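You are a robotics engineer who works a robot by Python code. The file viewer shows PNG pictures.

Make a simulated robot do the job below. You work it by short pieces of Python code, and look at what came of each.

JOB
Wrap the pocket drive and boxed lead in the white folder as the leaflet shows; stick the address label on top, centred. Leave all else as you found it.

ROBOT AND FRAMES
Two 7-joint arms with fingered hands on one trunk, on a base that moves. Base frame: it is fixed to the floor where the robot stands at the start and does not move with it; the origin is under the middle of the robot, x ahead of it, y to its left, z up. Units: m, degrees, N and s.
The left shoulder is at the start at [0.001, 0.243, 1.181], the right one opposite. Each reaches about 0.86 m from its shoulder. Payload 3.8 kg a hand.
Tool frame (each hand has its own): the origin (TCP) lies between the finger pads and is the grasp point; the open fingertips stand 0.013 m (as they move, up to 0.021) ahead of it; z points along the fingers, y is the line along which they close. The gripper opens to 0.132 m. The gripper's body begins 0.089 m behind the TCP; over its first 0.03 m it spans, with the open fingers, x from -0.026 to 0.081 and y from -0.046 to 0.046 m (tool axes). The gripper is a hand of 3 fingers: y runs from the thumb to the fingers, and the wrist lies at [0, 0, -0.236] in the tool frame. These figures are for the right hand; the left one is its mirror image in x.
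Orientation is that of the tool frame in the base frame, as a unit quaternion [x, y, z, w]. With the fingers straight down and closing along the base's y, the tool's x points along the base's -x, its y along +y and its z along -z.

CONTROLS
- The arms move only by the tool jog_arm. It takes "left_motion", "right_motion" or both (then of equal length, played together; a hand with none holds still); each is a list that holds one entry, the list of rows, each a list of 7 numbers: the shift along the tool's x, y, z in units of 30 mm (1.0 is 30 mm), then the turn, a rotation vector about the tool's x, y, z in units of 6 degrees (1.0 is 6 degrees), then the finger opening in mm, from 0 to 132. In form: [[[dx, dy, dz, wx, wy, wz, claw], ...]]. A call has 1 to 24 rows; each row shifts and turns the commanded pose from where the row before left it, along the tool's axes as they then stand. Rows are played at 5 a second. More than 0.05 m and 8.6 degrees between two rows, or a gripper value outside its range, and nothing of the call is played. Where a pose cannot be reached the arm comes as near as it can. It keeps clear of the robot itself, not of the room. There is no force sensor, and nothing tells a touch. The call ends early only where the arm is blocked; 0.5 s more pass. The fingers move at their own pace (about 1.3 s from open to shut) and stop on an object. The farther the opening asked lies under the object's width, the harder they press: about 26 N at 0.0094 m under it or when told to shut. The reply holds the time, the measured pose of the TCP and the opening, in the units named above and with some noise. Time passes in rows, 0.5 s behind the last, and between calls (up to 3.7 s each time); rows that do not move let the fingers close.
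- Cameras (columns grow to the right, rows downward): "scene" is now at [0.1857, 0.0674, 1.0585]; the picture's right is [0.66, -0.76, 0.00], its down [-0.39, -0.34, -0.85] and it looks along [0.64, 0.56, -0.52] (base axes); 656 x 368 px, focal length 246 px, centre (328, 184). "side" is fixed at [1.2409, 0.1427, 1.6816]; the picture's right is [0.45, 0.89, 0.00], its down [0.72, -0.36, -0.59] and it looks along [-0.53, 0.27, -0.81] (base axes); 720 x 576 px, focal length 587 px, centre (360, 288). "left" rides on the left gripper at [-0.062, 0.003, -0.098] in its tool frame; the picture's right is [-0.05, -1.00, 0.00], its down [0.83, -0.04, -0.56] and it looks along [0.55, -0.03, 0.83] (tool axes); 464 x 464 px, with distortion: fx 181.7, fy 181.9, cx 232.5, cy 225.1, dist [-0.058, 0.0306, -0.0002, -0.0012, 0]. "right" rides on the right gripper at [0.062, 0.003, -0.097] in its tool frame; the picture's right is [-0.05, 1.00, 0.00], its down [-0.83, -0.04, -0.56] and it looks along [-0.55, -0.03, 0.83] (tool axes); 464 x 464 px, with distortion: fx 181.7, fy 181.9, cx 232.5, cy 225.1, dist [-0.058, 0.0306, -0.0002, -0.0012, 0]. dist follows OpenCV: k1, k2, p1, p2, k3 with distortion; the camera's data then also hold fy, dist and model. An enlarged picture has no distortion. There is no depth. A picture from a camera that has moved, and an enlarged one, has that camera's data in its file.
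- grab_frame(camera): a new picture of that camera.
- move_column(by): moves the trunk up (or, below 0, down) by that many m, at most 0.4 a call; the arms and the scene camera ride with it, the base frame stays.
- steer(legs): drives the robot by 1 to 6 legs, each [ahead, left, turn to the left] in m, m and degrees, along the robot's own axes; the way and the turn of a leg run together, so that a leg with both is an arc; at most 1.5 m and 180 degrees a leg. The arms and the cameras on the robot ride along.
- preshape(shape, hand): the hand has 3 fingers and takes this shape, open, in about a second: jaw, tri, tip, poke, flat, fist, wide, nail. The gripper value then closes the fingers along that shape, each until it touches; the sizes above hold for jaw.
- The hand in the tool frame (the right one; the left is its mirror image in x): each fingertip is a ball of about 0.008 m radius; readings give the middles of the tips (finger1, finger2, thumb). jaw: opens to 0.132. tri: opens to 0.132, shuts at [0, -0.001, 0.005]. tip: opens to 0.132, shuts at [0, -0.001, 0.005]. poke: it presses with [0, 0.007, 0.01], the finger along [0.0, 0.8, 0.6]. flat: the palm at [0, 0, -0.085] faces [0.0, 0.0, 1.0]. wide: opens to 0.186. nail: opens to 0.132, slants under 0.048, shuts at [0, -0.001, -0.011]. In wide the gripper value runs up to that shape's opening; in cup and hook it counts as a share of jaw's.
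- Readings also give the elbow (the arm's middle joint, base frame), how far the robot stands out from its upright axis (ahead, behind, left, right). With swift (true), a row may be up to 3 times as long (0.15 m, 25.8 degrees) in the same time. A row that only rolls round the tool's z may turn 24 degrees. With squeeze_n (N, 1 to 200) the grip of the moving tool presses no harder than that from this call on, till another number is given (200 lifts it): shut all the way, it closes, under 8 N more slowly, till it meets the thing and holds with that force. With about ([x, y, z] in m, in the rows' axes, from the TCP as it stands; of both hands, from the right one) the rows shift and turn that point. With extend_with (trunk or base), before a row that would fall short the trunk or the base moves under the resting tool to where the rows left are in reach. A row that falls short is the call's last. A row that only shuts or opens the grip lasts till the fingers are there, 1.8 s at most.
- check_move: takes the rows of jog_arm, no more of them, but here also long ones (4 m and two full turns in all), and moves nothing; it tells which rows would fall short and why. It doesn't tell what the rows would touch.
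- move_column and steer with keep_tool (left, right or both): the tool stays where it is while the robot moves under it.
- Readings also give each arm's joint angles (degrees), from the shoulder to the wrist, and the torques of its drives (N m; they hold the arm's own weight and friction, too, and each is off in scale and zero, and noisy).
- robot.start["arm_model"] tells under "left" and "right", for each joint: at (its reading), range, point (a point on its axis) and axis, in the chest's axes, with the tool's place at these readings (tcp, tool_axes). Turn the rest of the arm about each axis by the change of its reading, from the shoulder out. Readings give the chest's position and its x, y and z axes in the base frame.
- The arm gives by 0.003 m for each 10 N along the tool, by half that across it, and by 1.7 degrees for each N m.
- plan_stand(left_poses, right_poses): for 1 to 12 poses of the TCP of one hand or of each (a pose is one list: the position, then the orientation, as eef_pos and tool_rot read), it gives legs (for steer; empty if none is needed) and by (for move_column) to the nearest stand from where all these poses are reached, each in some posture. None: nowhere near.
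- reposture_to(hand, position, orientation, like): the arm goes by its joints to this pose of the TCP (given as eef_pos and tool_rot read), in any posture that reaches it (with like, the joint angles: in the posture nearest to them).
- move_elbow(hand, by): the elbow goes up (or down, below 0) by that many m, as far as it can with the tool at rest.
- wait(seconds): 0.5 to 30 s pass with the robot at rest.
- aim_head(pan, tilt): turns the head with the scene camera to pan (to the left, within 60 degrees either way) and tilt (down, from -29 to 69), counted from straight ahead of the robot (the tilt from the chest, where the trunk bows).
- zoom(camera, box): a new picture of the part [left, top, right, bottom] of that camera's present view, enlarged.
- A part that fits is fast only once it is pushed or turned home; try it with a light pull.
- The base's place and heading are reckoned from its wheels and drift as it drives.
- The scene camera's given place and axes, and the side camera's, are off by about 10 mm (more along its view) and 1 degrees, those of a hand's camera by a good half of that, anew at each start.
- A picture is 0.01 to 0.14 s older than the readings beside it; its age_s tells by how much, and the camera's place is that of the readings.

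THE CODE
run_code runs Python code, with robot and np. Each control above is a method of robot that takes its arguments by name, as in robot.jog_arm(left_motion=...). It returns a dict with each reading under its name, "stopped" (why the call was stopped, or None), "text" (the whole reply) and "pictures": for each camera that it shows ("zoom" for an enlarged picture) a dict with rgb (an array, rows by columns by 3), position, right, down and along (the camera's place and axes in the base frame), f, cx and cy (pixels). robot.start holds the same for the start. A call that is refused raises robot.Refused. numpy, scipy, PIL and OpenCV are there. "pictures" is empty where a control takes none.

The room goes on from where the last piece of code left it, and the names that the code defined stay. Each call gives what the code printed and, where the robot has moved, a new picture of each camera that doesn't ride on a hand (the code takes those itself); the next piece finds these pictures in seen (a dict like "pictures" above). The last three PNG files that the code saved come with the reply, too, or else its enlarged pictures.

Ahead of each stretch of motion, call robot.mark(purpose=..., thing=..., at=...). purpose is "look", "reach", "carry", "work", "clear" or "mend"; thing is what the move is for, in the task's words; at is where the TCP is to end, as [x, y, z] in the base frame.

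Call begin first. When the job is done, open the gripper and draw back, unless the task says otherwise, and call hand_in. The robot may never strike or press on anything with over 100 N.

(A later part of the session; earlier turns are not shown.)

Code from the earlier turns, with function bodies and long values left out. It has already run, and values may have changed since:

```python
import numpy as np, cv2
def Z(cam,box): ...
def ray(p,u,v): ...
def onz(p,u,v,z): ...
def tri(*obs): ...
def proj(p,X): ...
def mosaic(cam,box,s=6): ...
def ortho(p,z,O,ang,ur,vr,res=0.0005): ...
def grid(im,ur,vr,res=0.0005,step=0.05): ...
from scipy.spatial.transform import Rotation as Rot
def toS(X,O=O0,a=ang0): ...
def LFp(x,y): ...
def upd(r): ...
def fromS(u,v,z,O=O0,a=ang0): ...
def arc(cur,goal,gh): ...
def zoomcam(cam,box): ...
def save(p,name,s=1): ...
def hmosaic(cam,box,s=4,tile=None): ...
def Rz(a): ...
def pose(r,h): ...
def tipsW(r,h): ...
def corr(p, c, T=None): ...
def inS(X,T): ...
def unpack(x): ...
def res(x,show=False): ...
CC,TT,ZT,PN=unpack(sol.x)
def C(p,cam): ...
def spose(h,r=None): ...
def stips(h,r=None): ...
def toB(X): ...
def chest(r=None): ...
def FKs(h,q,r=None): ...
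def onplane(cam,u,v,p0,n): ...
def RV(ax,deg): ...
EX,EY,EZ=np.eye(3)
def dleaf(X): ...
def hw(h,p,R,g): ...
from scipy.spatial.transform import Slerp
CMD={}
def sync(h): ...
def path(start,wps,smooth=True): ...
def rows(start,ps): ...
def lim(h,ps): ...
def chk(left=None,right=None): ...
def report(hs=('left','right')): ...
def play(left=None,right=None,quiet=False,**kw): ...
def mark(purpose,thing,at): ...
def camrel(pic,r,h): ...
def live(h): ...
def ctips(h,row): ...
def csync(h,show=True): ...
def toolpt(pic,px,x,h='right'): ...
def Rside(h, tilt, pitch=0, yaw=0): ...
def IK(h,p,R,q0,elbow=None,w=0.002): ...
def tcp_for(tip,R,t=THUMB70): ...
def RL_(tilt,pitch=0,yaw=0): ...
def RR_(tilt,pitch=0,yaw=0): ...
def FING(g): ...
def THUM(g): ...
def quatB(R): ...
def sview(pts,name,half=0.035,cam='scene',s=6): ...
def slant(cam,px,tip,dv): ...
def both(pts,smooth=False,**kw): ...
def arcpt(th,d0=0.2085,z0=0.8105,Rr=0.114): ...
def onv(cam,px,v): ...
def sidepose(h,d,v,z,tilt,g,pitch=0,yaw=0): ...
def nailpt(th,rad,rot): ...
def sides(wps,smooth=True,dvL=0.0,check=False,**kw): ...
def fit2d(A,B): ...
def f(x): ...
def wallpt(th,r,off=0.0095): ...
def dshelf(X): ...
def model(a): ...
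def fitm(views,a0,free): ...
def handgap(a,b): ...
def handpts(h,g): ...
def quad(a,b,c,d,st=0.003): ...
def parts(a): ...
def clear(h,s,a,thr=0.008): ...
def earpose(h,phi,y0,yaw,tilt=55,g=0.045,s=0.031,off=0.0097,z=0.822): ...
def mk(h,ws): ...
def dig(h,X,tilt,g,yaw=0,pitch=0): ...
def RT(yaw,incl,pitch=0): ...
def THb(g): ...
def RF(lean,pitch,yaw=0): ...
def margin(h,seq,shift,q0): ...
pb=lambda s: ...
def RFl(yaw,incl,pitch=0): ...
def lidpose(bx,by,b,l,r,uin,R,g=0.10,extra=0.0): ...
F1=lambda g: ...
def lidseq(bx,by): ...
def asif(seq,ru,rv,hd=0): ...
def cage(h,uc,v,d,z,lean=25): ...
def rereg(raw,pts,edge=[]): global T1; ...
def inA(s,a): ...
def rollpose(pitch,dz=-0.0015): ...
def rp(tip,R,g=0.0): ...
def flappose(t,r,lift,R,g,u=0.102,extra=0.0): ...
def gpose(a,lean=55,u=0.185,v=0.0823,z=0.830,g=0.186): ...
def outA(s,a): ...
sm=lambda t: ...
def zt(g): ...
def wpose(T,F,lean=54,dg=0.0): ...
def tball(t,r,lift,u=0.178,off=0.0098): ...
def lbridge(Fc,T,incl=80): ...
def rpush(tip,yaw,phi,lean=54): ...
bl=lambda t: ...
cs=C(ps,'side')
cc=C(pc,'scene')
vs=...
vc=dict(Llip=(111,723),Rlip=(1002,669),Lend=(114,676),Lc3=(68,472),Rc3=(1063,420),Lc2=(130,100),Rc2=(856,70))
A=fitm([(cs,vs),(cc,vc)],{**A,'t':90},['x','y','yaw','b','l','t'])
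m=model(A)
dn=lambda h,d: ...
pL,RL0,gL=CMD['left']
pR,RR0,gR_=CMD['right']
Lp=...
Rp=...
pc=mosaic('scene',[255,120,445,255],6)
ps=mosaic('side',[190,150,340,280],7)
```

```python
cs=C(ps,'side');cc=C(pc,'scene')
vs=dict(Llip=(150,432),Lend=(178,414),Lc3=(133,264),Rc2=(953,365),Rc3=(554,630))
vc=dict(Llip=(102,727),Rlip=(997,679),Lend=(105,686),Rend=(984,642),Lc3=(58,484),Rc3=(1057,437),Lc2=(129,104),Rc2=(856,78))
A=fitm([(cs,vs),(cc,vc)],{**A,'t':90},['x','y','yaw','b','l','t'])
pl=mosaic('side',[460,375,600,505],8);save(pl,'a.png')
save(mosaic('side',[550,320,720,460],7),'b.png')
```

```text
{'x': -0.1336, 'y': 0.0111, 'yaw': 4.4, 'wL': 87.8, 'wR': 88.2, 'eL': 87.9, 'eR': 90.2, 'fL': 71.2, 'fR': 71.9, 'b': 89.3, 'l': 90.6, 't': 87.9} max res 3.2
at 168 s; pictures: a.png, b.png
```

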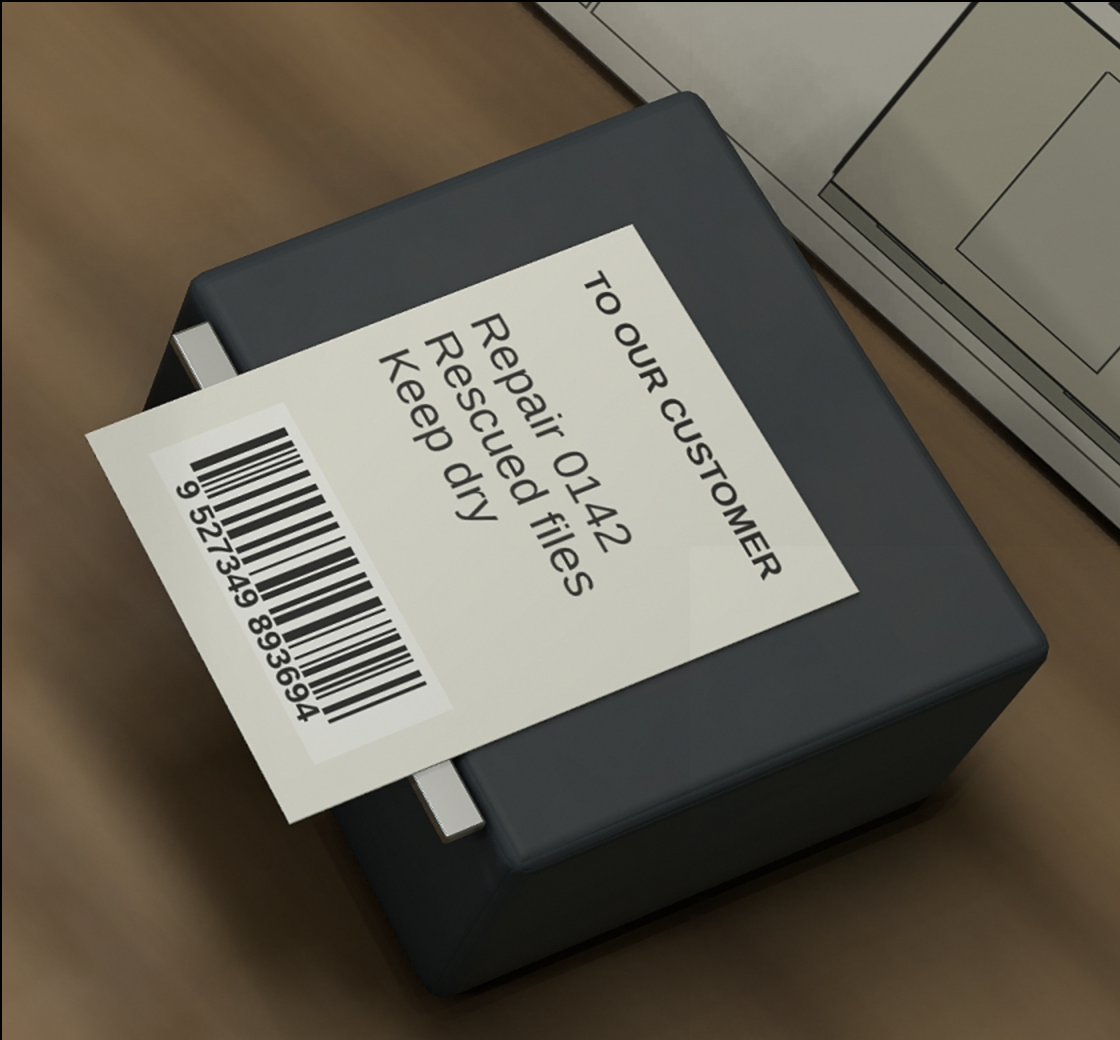

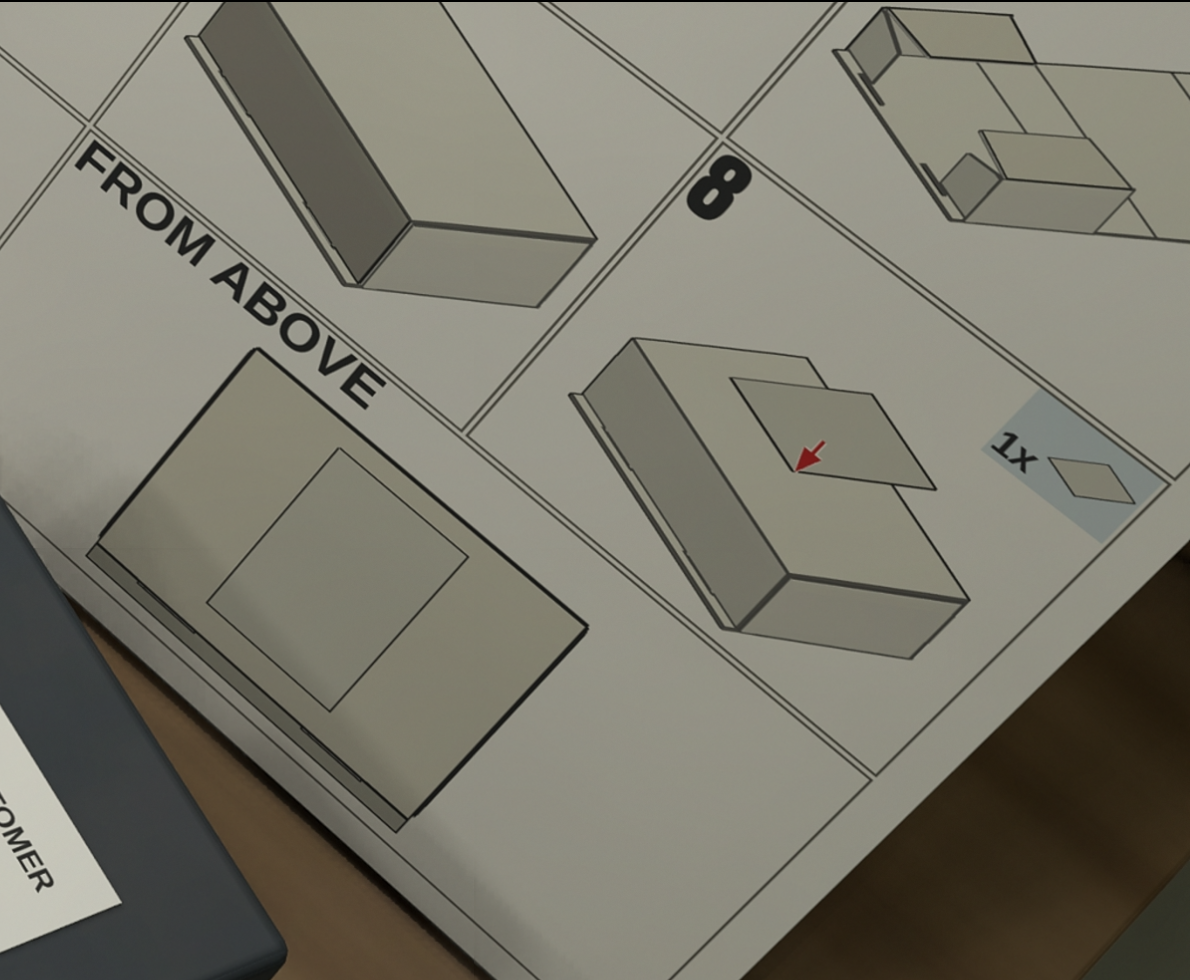

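```python
cl=C(pl,'side')
LC=np.array([onz(cl,*p,0.8775) for p in [(85,435),(290,824),(859,592),(633,225)]]);print(LC.round(4),[np.linalg.norm(LC[i]-LC[i-1]).round(4) for i in range(4)])
ey=(LC[2]+LC[3]-LC[0]-LC[1]);ey/=np.linalg.norm(ey);ex=np.cross(ey,EZ);lc=LC.mean(0);lyaw=np.degrees(np.arctan2(-ey[0],ey[1]));print(lc,lyaw)
for nm,px,z in [('bar',[(172,335),(208,322),(447,838),(484,822)],0.875),('top',[(195,275),(515,868),(1045,650),(692,92)],0.875),('foot',[(440,995),(935,800)],0.801)]:
    print(nm,[np.array([(onz(cl,*p,z)-lc)@ex,(onz(cl,*p,z)-lc)@ey]).round(4) for p in px])
def gripL(psi,depth=0.011,xo=0.0):
    z=RV(EZ,psi)@EY;y=EZ;R=np.array([np.cross(y,z),y,z]).T
    return (np.array([xo,-0.056+depth,0])-z*0.0045,R)
def comp(F,G,g): return (F[0]+F[1]@G[0],F[1]@G[1],g)
Fpick=(lc,RV(EZ,lyaw))
def Fplace(cen,yaw,th,h=0.0):
    R=RV(EZ,yaw)@RV(EX,-th);far=np.array(cen)+RV(EZ,yaw)@np.array([0,0.056,h]);return (far-R@np.array([0,0.056,0]),R)
AT={**A,'x':0.0,'y':0.008,'yaw':0.0}
G0=gpose(A,54,u=0.186,z=0.828,g=0.166);G1=gpose(AT,54,u=0.186,z=0.828,g=0.166)
for psi in (0,15,28):
    G=gripL(psi);pk=comp(Fpick,G,0.036);plc=comp(Fplace([0.0962,0.089,0.8665],0,18),G,0.036)
    pre=(pk[0]-pk[1][:,2]*0.06,pk[1],0.036)
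    print('psi',psi,'pick',pk[0].round(3),'wr',(pk[0]-pk[1][:,2]*0.236).round(3),'place',plc[0].round(3),'wr',(plc[0]-plc[1][:,2]*0.236).round(3))
    chk(right=mk('right',[(G0,1),(G1,3),((G1[0]+[0.05,-0.01,0.03],G1[1],0.13),1),((np.array([0.42,-0.03,0.92]),Slerp([0,1],Rot.from_matrix([G1[1],pk[1]]))(0.6).as_matrix(),0.05),4),(pre,4),(pk,1),((pk[0]+[0,0,0.04],pk[1],0.036),1),((plc[0]+[0,0,0.03],plc[1],0.036),7),(plc,1)]))
```

```text
[[0.5637 0.0458 0.8775]
 [0.6358 0.0223 0.8775]
 [0.6711 0.1304 0.8775]
 [0.5991 0.1541 0.8775]] [np.float64(0.1139), np.float64(0.0758), np.float64(0.1137), np.float64(0.0757)]
[0.6174 0.0882 0.8775] -18.1014356617675
bar [array([-0.0503, -0.0322]), array([-0.0502, -0.0248]), array([ 0.0492, -0.0321]), array([ 0.0491, -0.0248])]
top [array([-0.0593, -0.0226]), array([ 0.0579, -0.0239]), array([0.0581, 0.0826]), array([-0.0584,  0.083 ])]
foot [array([ 0.0579, -0.0214]), array([0.0599, 0.0836])]
psi 0 pick [0.602 0.041 0.878] wr [ 0.529 -0.183  0.878] place [0.096 0.045 0.899] wr [ 0.096 -0.18   0.972]
every row is in reach
right fingertips at the last pose, as now bent (base frame): [[0.531, 0.346, 0.992], [0.554, 0.351, 0.993], [0.557, 0.288, 0.81]]
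psi 15 pick [0.603 0.041 0.878] wr [ 0.59  -0.195  0.878] place [0.097 0.045 0.899] wr [ 0.158 -0.172  0.969]
every row is in reach
right fingertips at the last pose, as now bent (base frame): [[0.535, 0.345, 0.993], [0.557, 0.355, 0.992], [0.56, 0.29, 0.81]]
psi 28 pick [0.604 0.041 0.878] wr [ 0.645 -0.192  0.878] place [0.098 0.045 0.899] wr [ 0.209 -0.153  0.963]
every row is in reach
right fingertips at the last pose, as now bent (base frame): [[0.539, 0.344, 0.993], [0.558, 0.359, 0.991], [0.563, 0.292, 0.81]]
at 168 s; pictures: scene, side
```

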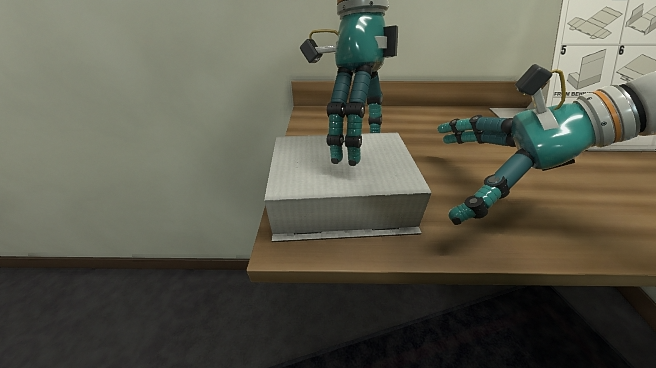

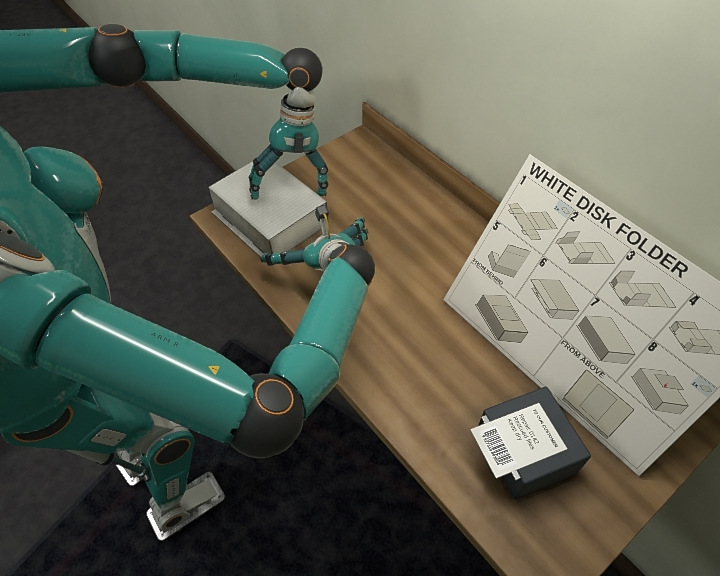

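```python
pre=gpose(A,54,u=0.218,z=0.843,g=0.176)
G0=gpose(A,54,u=0.186,z=0.828,g=0.170)
Rp=mk('right',[(pre,4),(G0,3)])+[(G0[0],G0[1],0.128)]*2
LR=(np.array([-0.035,0.118,0.935]),RFl(-4,70,-12),0.075)
pL,RL0,gL=CMD['left']
Lp=mk('left',[((pL+np.array([-0.008,0.002,0.03]),Slerp([0,1],Rot.from_matrix([RL0,LR[1]]))(0.3).as_matrix(),0.108),3),(LR,6)])
print([round(handgap(a_,(b_[0],b_[1],0.17)),3) for a_,b_ in zip(Lp,Rp)],lim('left',Lp),lim('right',Rp))
print([bl(p+R@np.array([0.012,0.096,-0.009])) for p,R,g in Rp[:7]])
mark('reach','white folder',G0[0])
r=play(left=Lp,right=Rp,squeeze_n=10);print(np.array(r['right_fingertips']),r['right_finger_gap'])
pc=mosaic('scene',[245,100,525,260],4); save(pc,'a.png');ps=mosaic('side',[190,150,380,290],6);save(ps,'c.png')
```

```text
[np.float64(0.081), np.float64(0.076), np.float64(0.07), np.float64(0.066), np.float64(0.07), np.float64(0.075), np.float64(0.079), np.float64(0.086), np.float64(0.092)] (np.float64(0.0119), np.float64(3.02), 9) (np.float64(0.0138), np.float64(5.14), 9)
[array([0.2639, 0.1716, 0.8614]), array([0.2498, 0.1749, 0.8606]), array([0.2344, 0.1771, 0.8595]), array([0.2182, 0.1783, 0.858 ]), array([0.2092, 0.1787, 0.8549]), array([0.1984, 0.1787, 0.8495]), array([0.1862, 0.1783, 0.843 ])]
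["left joints allow a turn about the tool's z of: [220.0, -120.0]", "right joints allow a turn about the tool's z of: [180.0, -180.0]"]
left p [-0.0351  0.1182  0.9332] err [-0.1096  0.1736 -1.8   ] rot [ 0.1 -0.2 -0.3] gap 0.0791 q [82.3, 27.8, -61.1, 65.7, -81.0, 85.6, 49.5] tq [16.08, 3.31, 5.8, 1.27, 0.51, -0.12, 0.04]
right p [0.0518 0.0995 0.8284] err [ 0.2159 -0.7808  0.4   ] rot [0.  0.1 0.2] gap 0.1474 q [50.0, 48.0, -52.2, 76.2, 119.5, -60.6, 7.8] tq [15.38, 5.51, 4.43, 1.78, 0.47, 0.09, 0.0]
[[ 0.0116  0.083  -0.0004]
 [-0.0114  0.0791  0.0016]
 [-0.0002 -0.0822  0.0001]] 0.1474
at 171 s; pictures: scene, side, a.png, c.png
```

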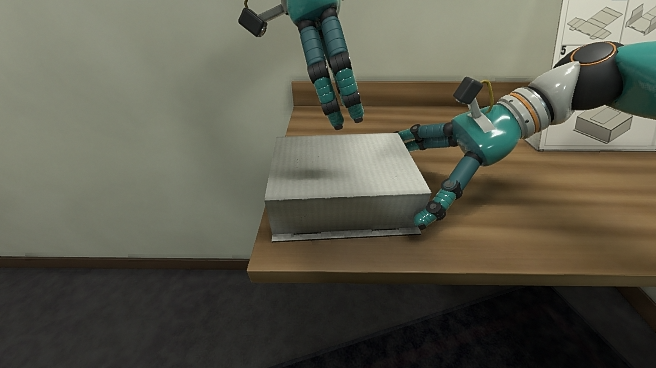

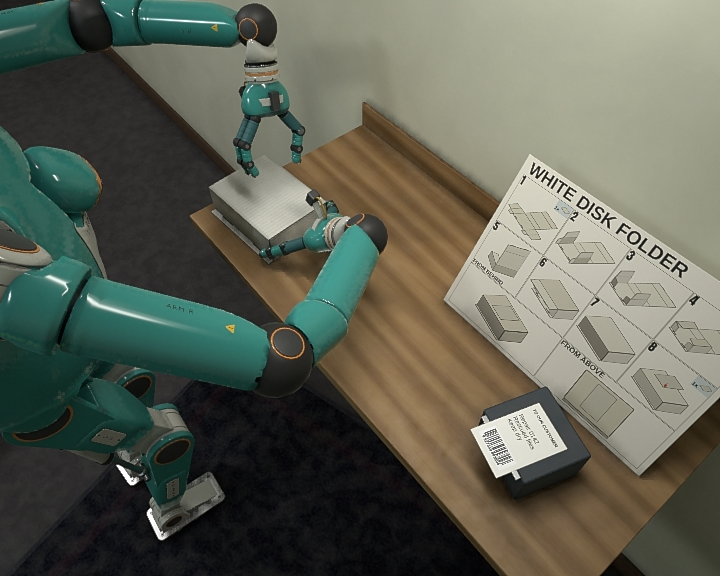

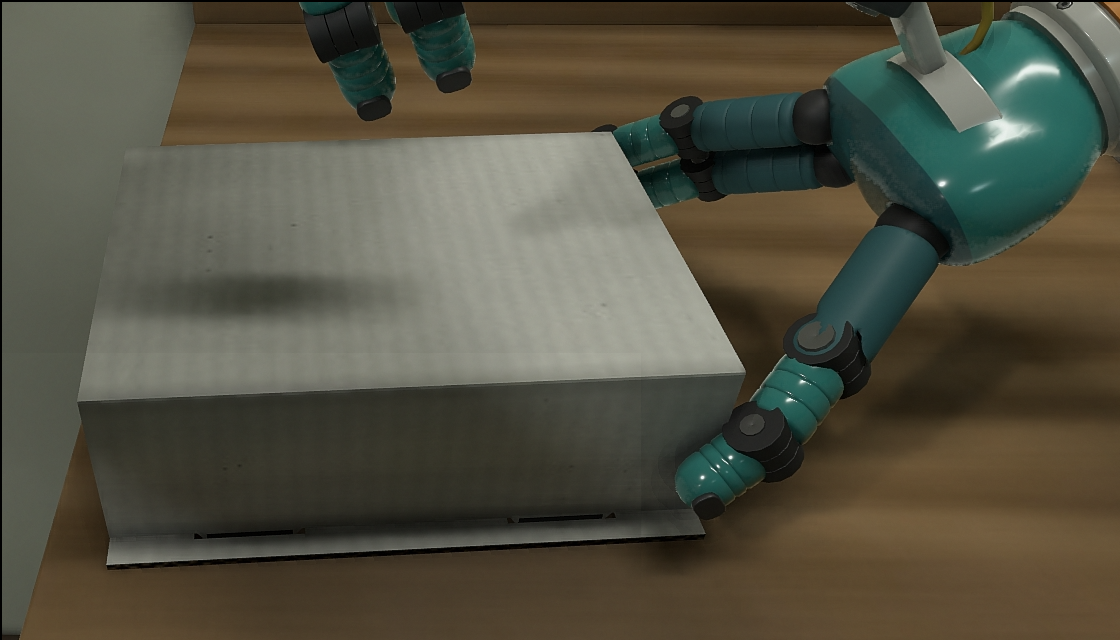

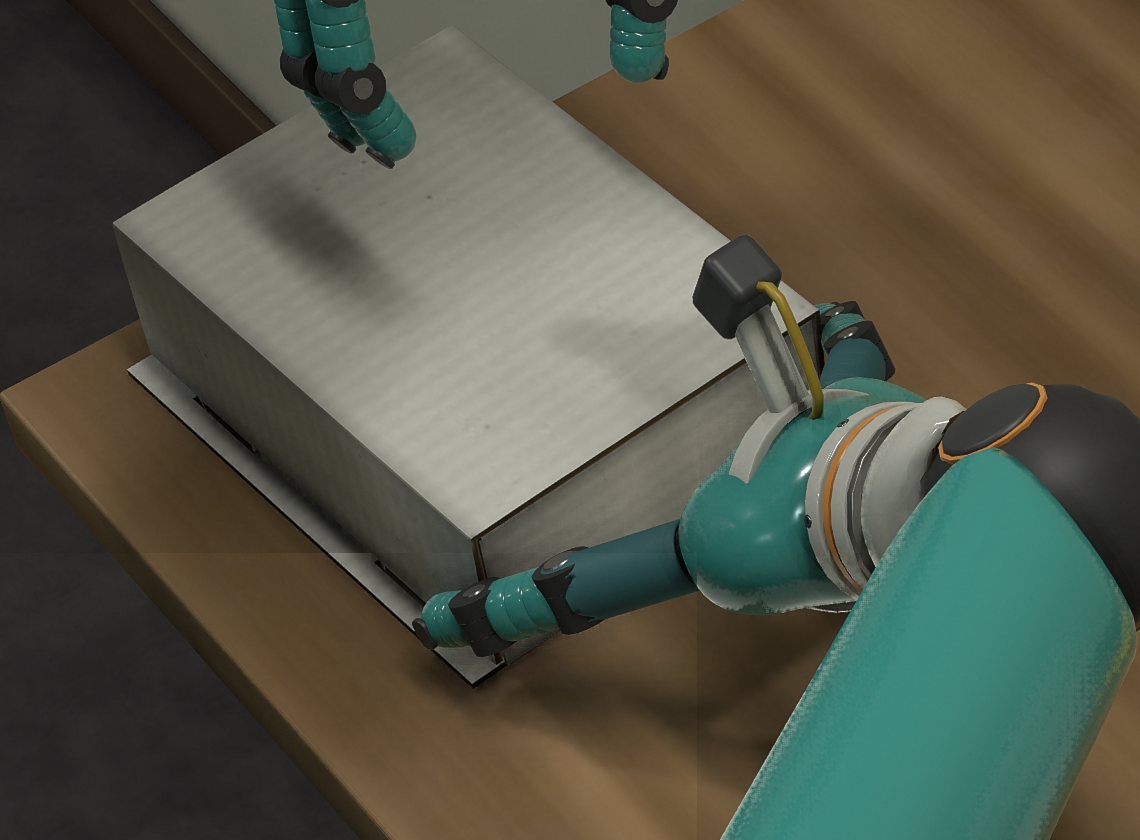

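```python
N=10
As=[{**A,**{k:A[k]+(AT[k]-A[k])*sm((i+1)/N) for k in ('x','y','yaw')}} for i in range(N)]
gR=outA(CMD['right'],A);Rp=[inA(gR,a) for a in As];print(lim('right',Rp))
mark('carry','white folder',Rp[-1][0])
r=play(right=Rp);print(r['right_finger_gap'])
pc=mosaic('scene',[330,100,600,260],4); save(pc,'a.png');ps=mosaic('side',[220,190,410,340],6);save(ps,'c.png')
```

```text
(np.float64(0.02), np.float64(0.65), 10)
["right joints allow a turn about the tool's z of: [190.0, -170.0]"]
right p [0.186  0.0893 0.8291] err [-0.0435 -0.9582  1.1   ] rot [ 0.3 -0.  -0.1] gap 0.1458 q [42.0, 59.3, -45.6, 72.8, 127.1, -67.8, -3.1] tq [11.98, 9.78, 4.21, 0.87, -0.2, 0.12, 0.01]
0.1458
at 173 s; pictures: scene, side, a.png, c.png
```

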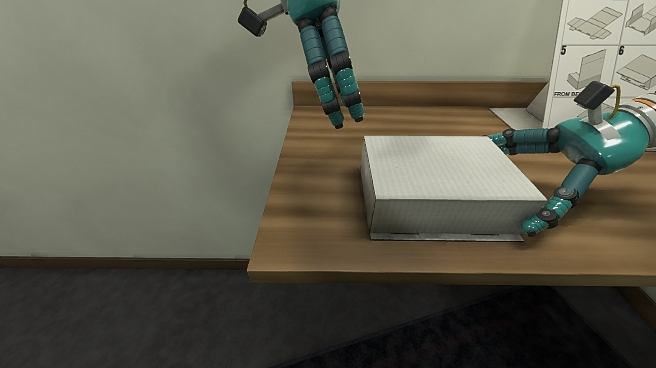

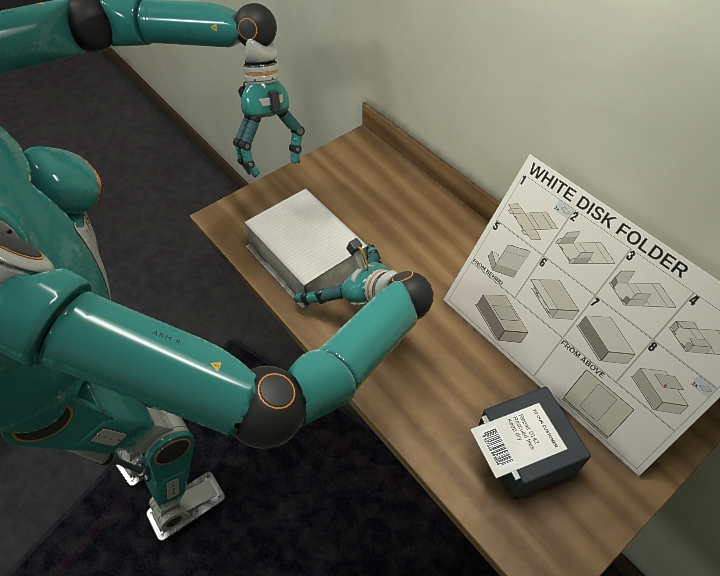

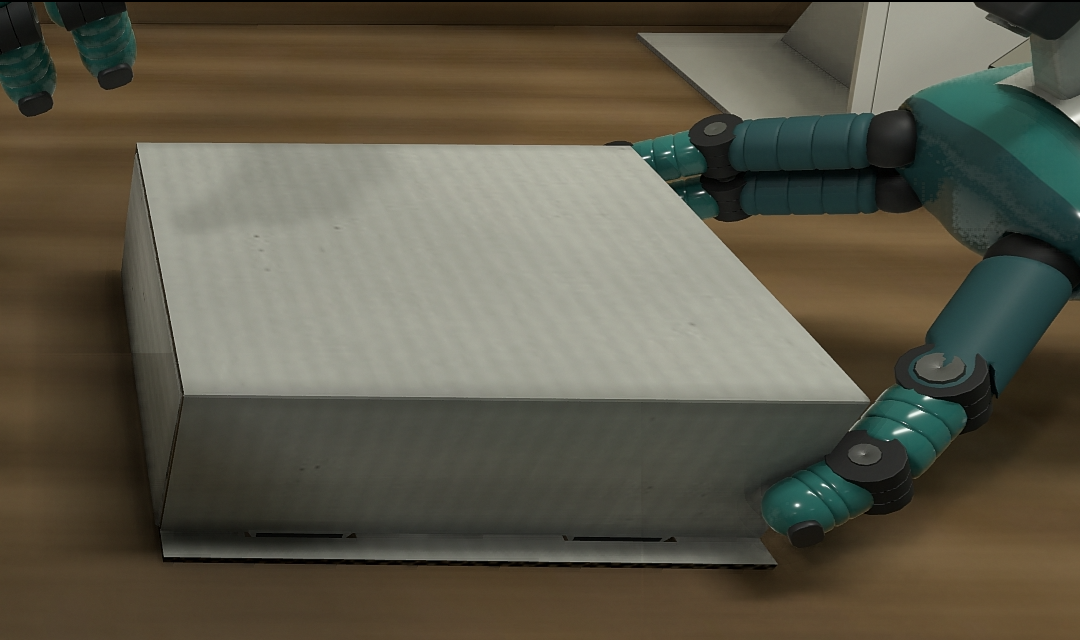

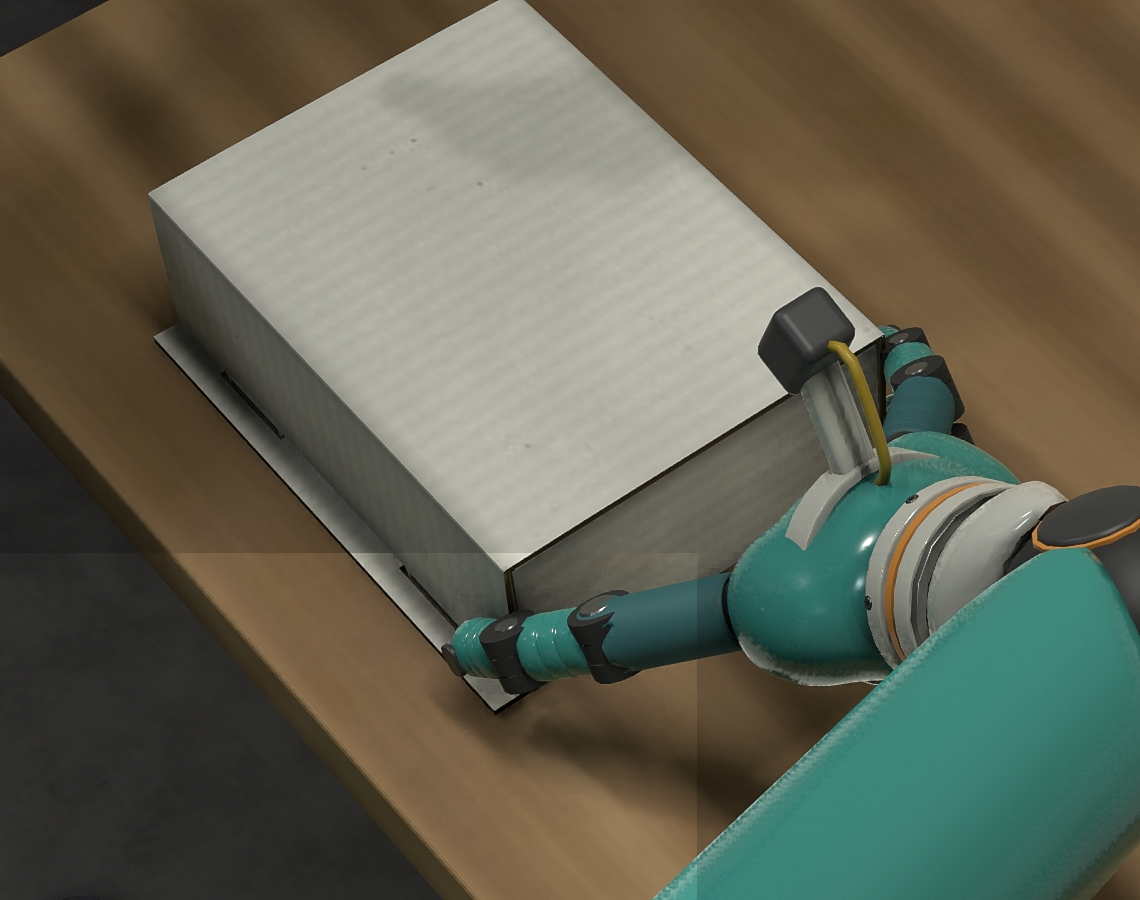

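```python
p0,R0,_=CMD['right']
out=(p0+np.array([0.045,-0.002,0.034]),R0,0.172)
Rp=[(p0,R0,0.168)]+path((p0,R0,0.168),[(*out,3)])
mark('clear','white folder',out[0])
r=play(right=Rp,quiet=True)
r=upd(robot.preshape(shape='jaw',hand='right'));CMD['right']=(CMD['right'][0],CMD['right'][1],0.132);csync('right')
G=gripL(15);pk=comp(Fpick,G,0.034);prek=(pk[0]-pk[1][:,2]*0.042,pk[1],0.034)
sl=Slerp([0,1],Rot.from_matrix([CMD['right'][1],pk[1]]));print(np.degrees((Rot.from_matrix(CMD['right'][1]).inv()*Rot.from_matrix(pk[1])).magnitude()))
Rp=mk('right',[((np.array([0.385,0.015,0.912]),sl(0.45).as_matrix(),0.07),7),((np.array([0.565,-0.028,0.892]),sl(0.9).as_matrix(),0.036),7),(prek,4)])
def dprinter(X):
    Y=np.stack([(X-lc)@ex,(X-lc)@ey,X[:,2]],1);lo=np.array([-0.06,-0.033,0.80]);hi=np.array([0.06,0.084,0.877]);return np.linalg.norm(np.maximum(np.maximum(lo-Y,Y-hi),0),axis=1)
for s in Rp:
    X,rr=hw('right',*s);print(s[0].round(3),round((dshelf(X)-rr).min(),3),round((dprinter(X)-rr).min(),3),X[:,1].max().round(3),end=' | ')
print(lim('right',Rp));chk(right=Rp)
```

```text
["right joints allow a turn about the tool's z of: [190.0, -170.0]"]
right csync dp [-0.2249  0.1266 -0.6604] dR [0.01 0.05 0.02]
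103.23056932730456
[0.251 0.076 0.873] 0.054 0.139 0.146 | [0.272 0.064 0.884] 0.059 0.152 0.13 | [0.294 0.053 0.893] 0.064 0.155 0.113 | [0.316 0.042 0.901] 0.067 0.15 0.097 | [0.338 0.032 0.907] 0.07 0.15 0.082 | [0.361 0.023 0.911] 0.072 0.152 0.066 | [0.385 0.015 0.912] 0.072 0.146 0.052 | [0.411 0.007 0.911] 0.07 0.13 0.04 | [ 0.44  -0.001  0.909] 0.068 0.11 0.027 | [ 0.47  -0.01   0.907] 0.065 0.095 0.015 | [ 0.499 -0.017  0.903] 0.062 0.087 0.003 | [ 0.526 -0.023  0.899] 0.058 0.085 -0.007 | [ 0.549 -0.027  0.895] 0.053 0.084 -0.014 | [ 0.565 -0.028  0.892] 0.049 0.082 -0.019 | [ 0.577 -0.026  0.889] 0.044 0.076 -0.018 | [ 0.588 -0.02   0.885] 0.037 0.068 -0.013 | [ 0.596 -0.012  0.881] 0.029 0.056 -0.005 | [ 0.601 -0.001  0.878] 0.018 0.044 0.005 | (np.float64(0.0312), np.float64(6.64), 18)
every row is in reach
right fingertips at the last pose, as now bent (base frame): [[1.036, 0.401, 0.953], [1.06, 0.406, 0.953], [1.048, 0.402, 0.803]]
at 176 s; pictures: scene, side
```

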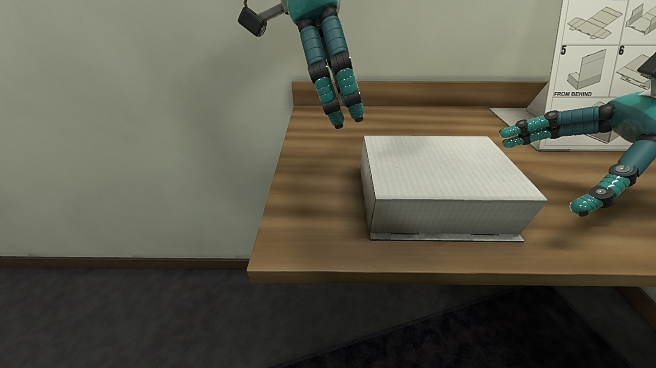

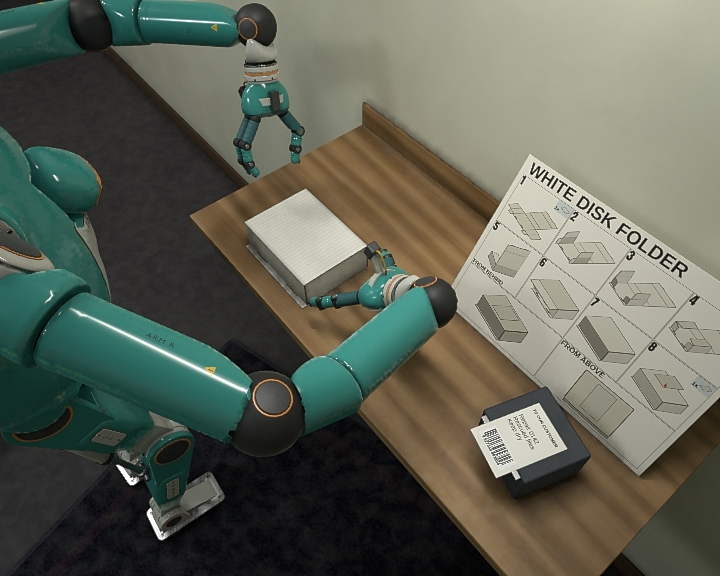

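```python
mark('reach','address label',pk[0])
r=play(right=Rp);print(np.array(r['right_fingertips']),stips('right'))
ps=mosaic('side',[400,370,600,540],5);save(ps,'a.png')
pr=hmosaic('right',[60,80,400,380],3);save(pr,'b.png')
print(CC.keys())
```

```text
["right joints allow a turn about the tool's z of: [290.0, -80.0]"]
right p [0.6004 0.0005 0.8786] err [-0.5092  1.5181  1.1   ] rot [ 0.   0.  -0.1] gap 0.034 q [-10.5, 32.8, 37.8, 77.6, 133.1, -38.8, -98.0] tq [0.1, 10.47, 2.95, 3.61, 0.32, 0.03, 0.18]
[[ 0.0117  0.0256  0.0051]
 [-0.0118  0.025   0.0046]
 [ 0.0005 -0.0258  0.0039]] [[0.589  0.0062 0.9042]
 [0.6125 0.0044 0.9036]
 [0.6001 0.0044 0.8528]]
dict_keys(['scene', 'side', 'left', 'right'])
at 180 s; pictures: scene, side, a.png, b.png
```

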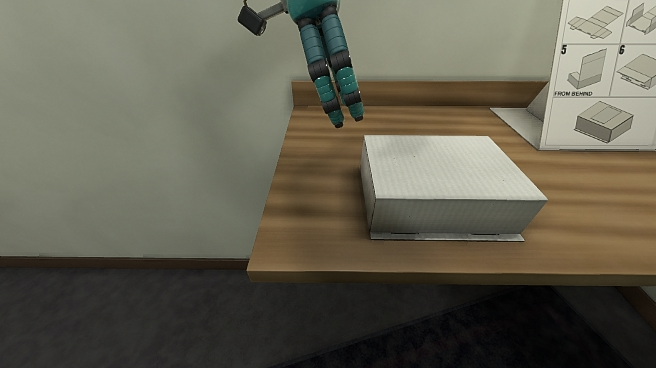

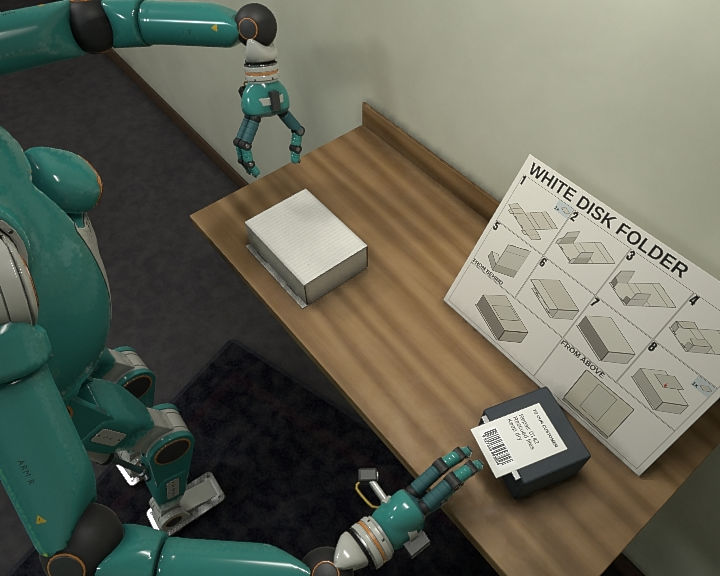

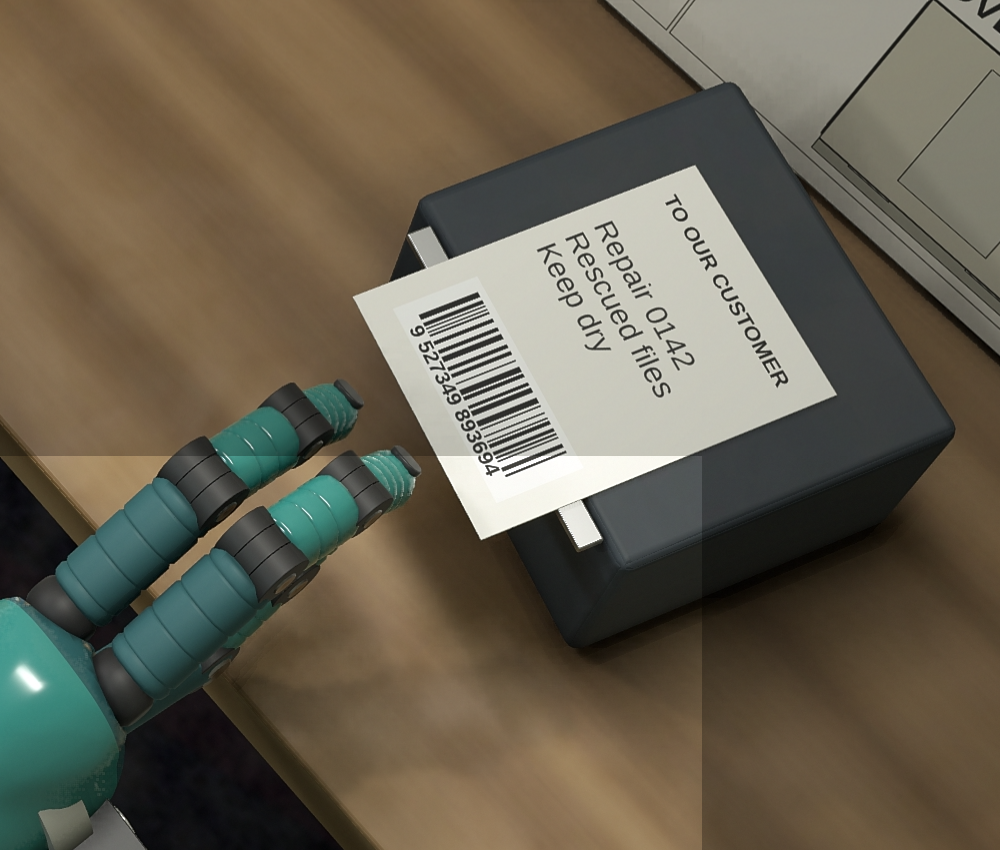

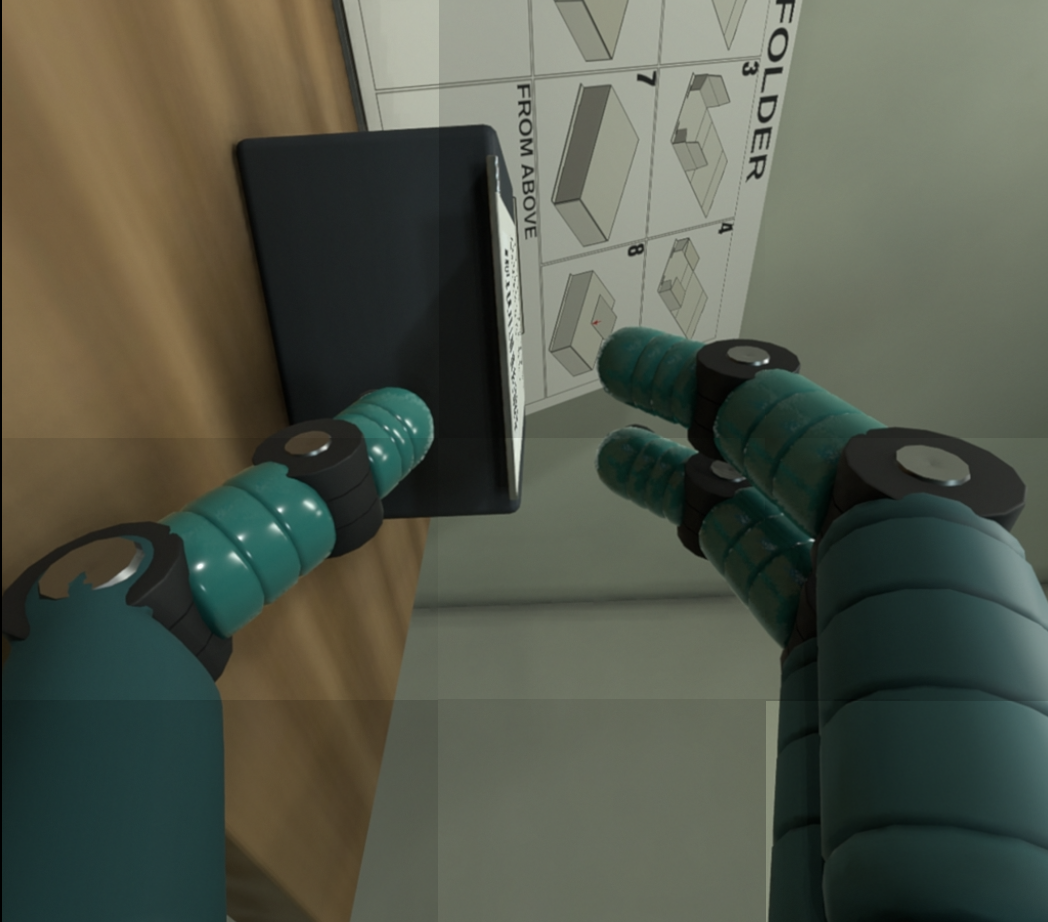

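```python
cs=C(ps,'side');cr=C(pr,'right')
T=stips('right')
print('side tips',[proj(cs,t).round(0) for t in T]);print('hand tips',[proj(cr,t).round(0) for t in T])
print('label in hand cam',[proj(cr,t).round(0) for t in LC])
im=ps['rgb'].copy()
for t in T[:2]: cv2.circle(im,tuple(int(x) for x in proj(cs,t)),int(0.008*cs['f']/np.linalg.norm(t-cs['position'])),(255,0,0),1)
save(im[330:560,250:520],'a.png',3)
pz=hmosaic('right',[190,120,280,260],6);save(pz,'b.png');cz=C(pz,'right');print([proj(cz,t).round(0) for t in LC],[proj(cz,t).round(0) for t in T])
```

```text
side tips [array([331., 412.]), array([388., 483.]), array([330., 512.])]
hand tips [array([641., 355.]), array([633., 454.]), array([395., 419.])]
label in hand cam [array([504., 185.]), array([522., 487.]), array([528., 395.]), array([519., 223.])]
[array([207., 120.]), array([243., 724.]), array([255., 540.]), array([236., 196.])] [array([481., 462.]), array([464., 659.]), array([-11., 589.])]
at 180 s; pictures: a.png, b.png
```

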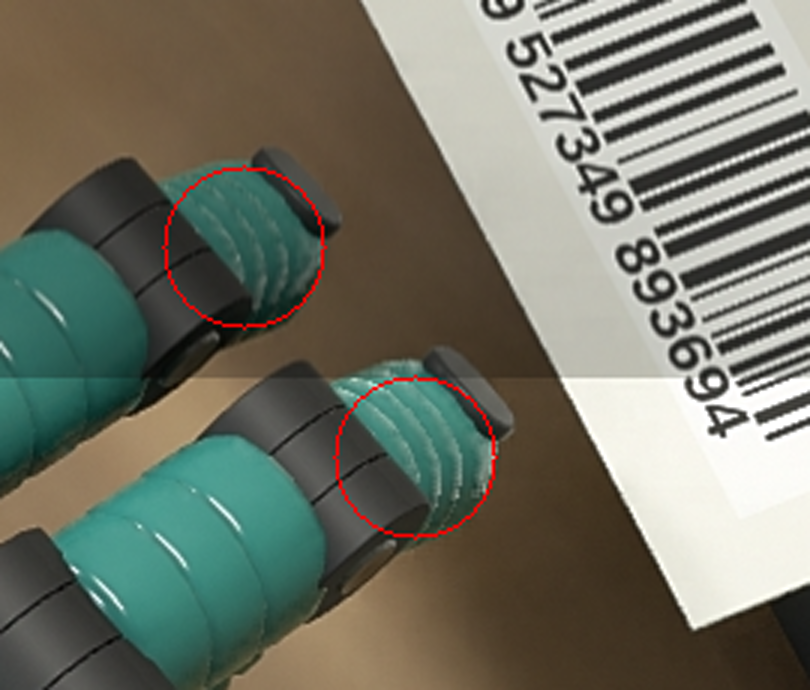

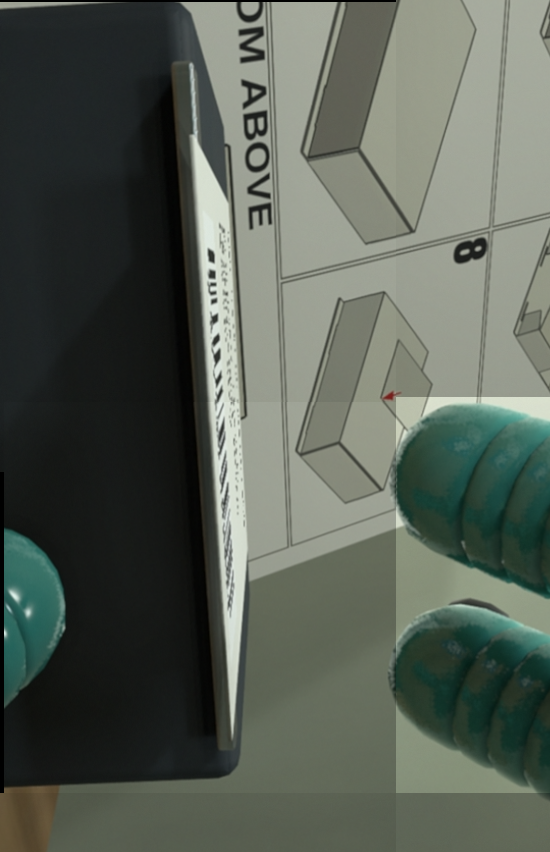

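```python
LC=np.array([onz(cl,*p,0.8758) for p in [(85,435),(290,824),(859,592),(633,225)]]);lc=LC.mean(0);Fpick=(lc,RV(EZ,lyaw))
G=gripL(15,depth=0.0105);pk=comp(Fpick,G,0.024);pk=(pk[0]+np.array([0.0003,-0.0007,-0.0005]),pk[1],0.022)
Rp=mk('right',[((pk[0]-pk[1][:,2]*0.018,pk[1],0.028),2),(pk,3)])+[(pk[0],pk[1],0.0)]*2
r=play(right=Rp,squeeze_n=8);print(np.array(r['right_fingertips']),stips('right'))
ps=mosaic('side',[430,370,600,520],6);save(ps,'a.png')
pr=hmosaic('right',[130,80,330,330],4);save(pr,'b.png')
```

```text
["right joints allow a turn about the tool's z of: [290.0, -80.0]"]
right p [0.6034 0.0406 0.8754] err [0.2652 0.0495 0.1   ] rot [-0.1  0.1  0. ] gap 0.0 q [-4.3, 34.3, 35.8, 72.6, 130.9, -37.7, -97.8] tq [2.39, 10.4, 3.1, 3.59, 0.35, -0.15, 0.08]
[[ 0.0121  0.0057  0.005 ]
 [-0.0117  0.0062  0.0047]
 [ 0.     -0.0071  0.003 ]] [[0.5916 0.0462 0.8811]
 [0.6153 0.0446 0.8816]
 [0.6035 0.0436 0.8683]]
at 183 s; pictures: scene, side, a.png, b.png
```

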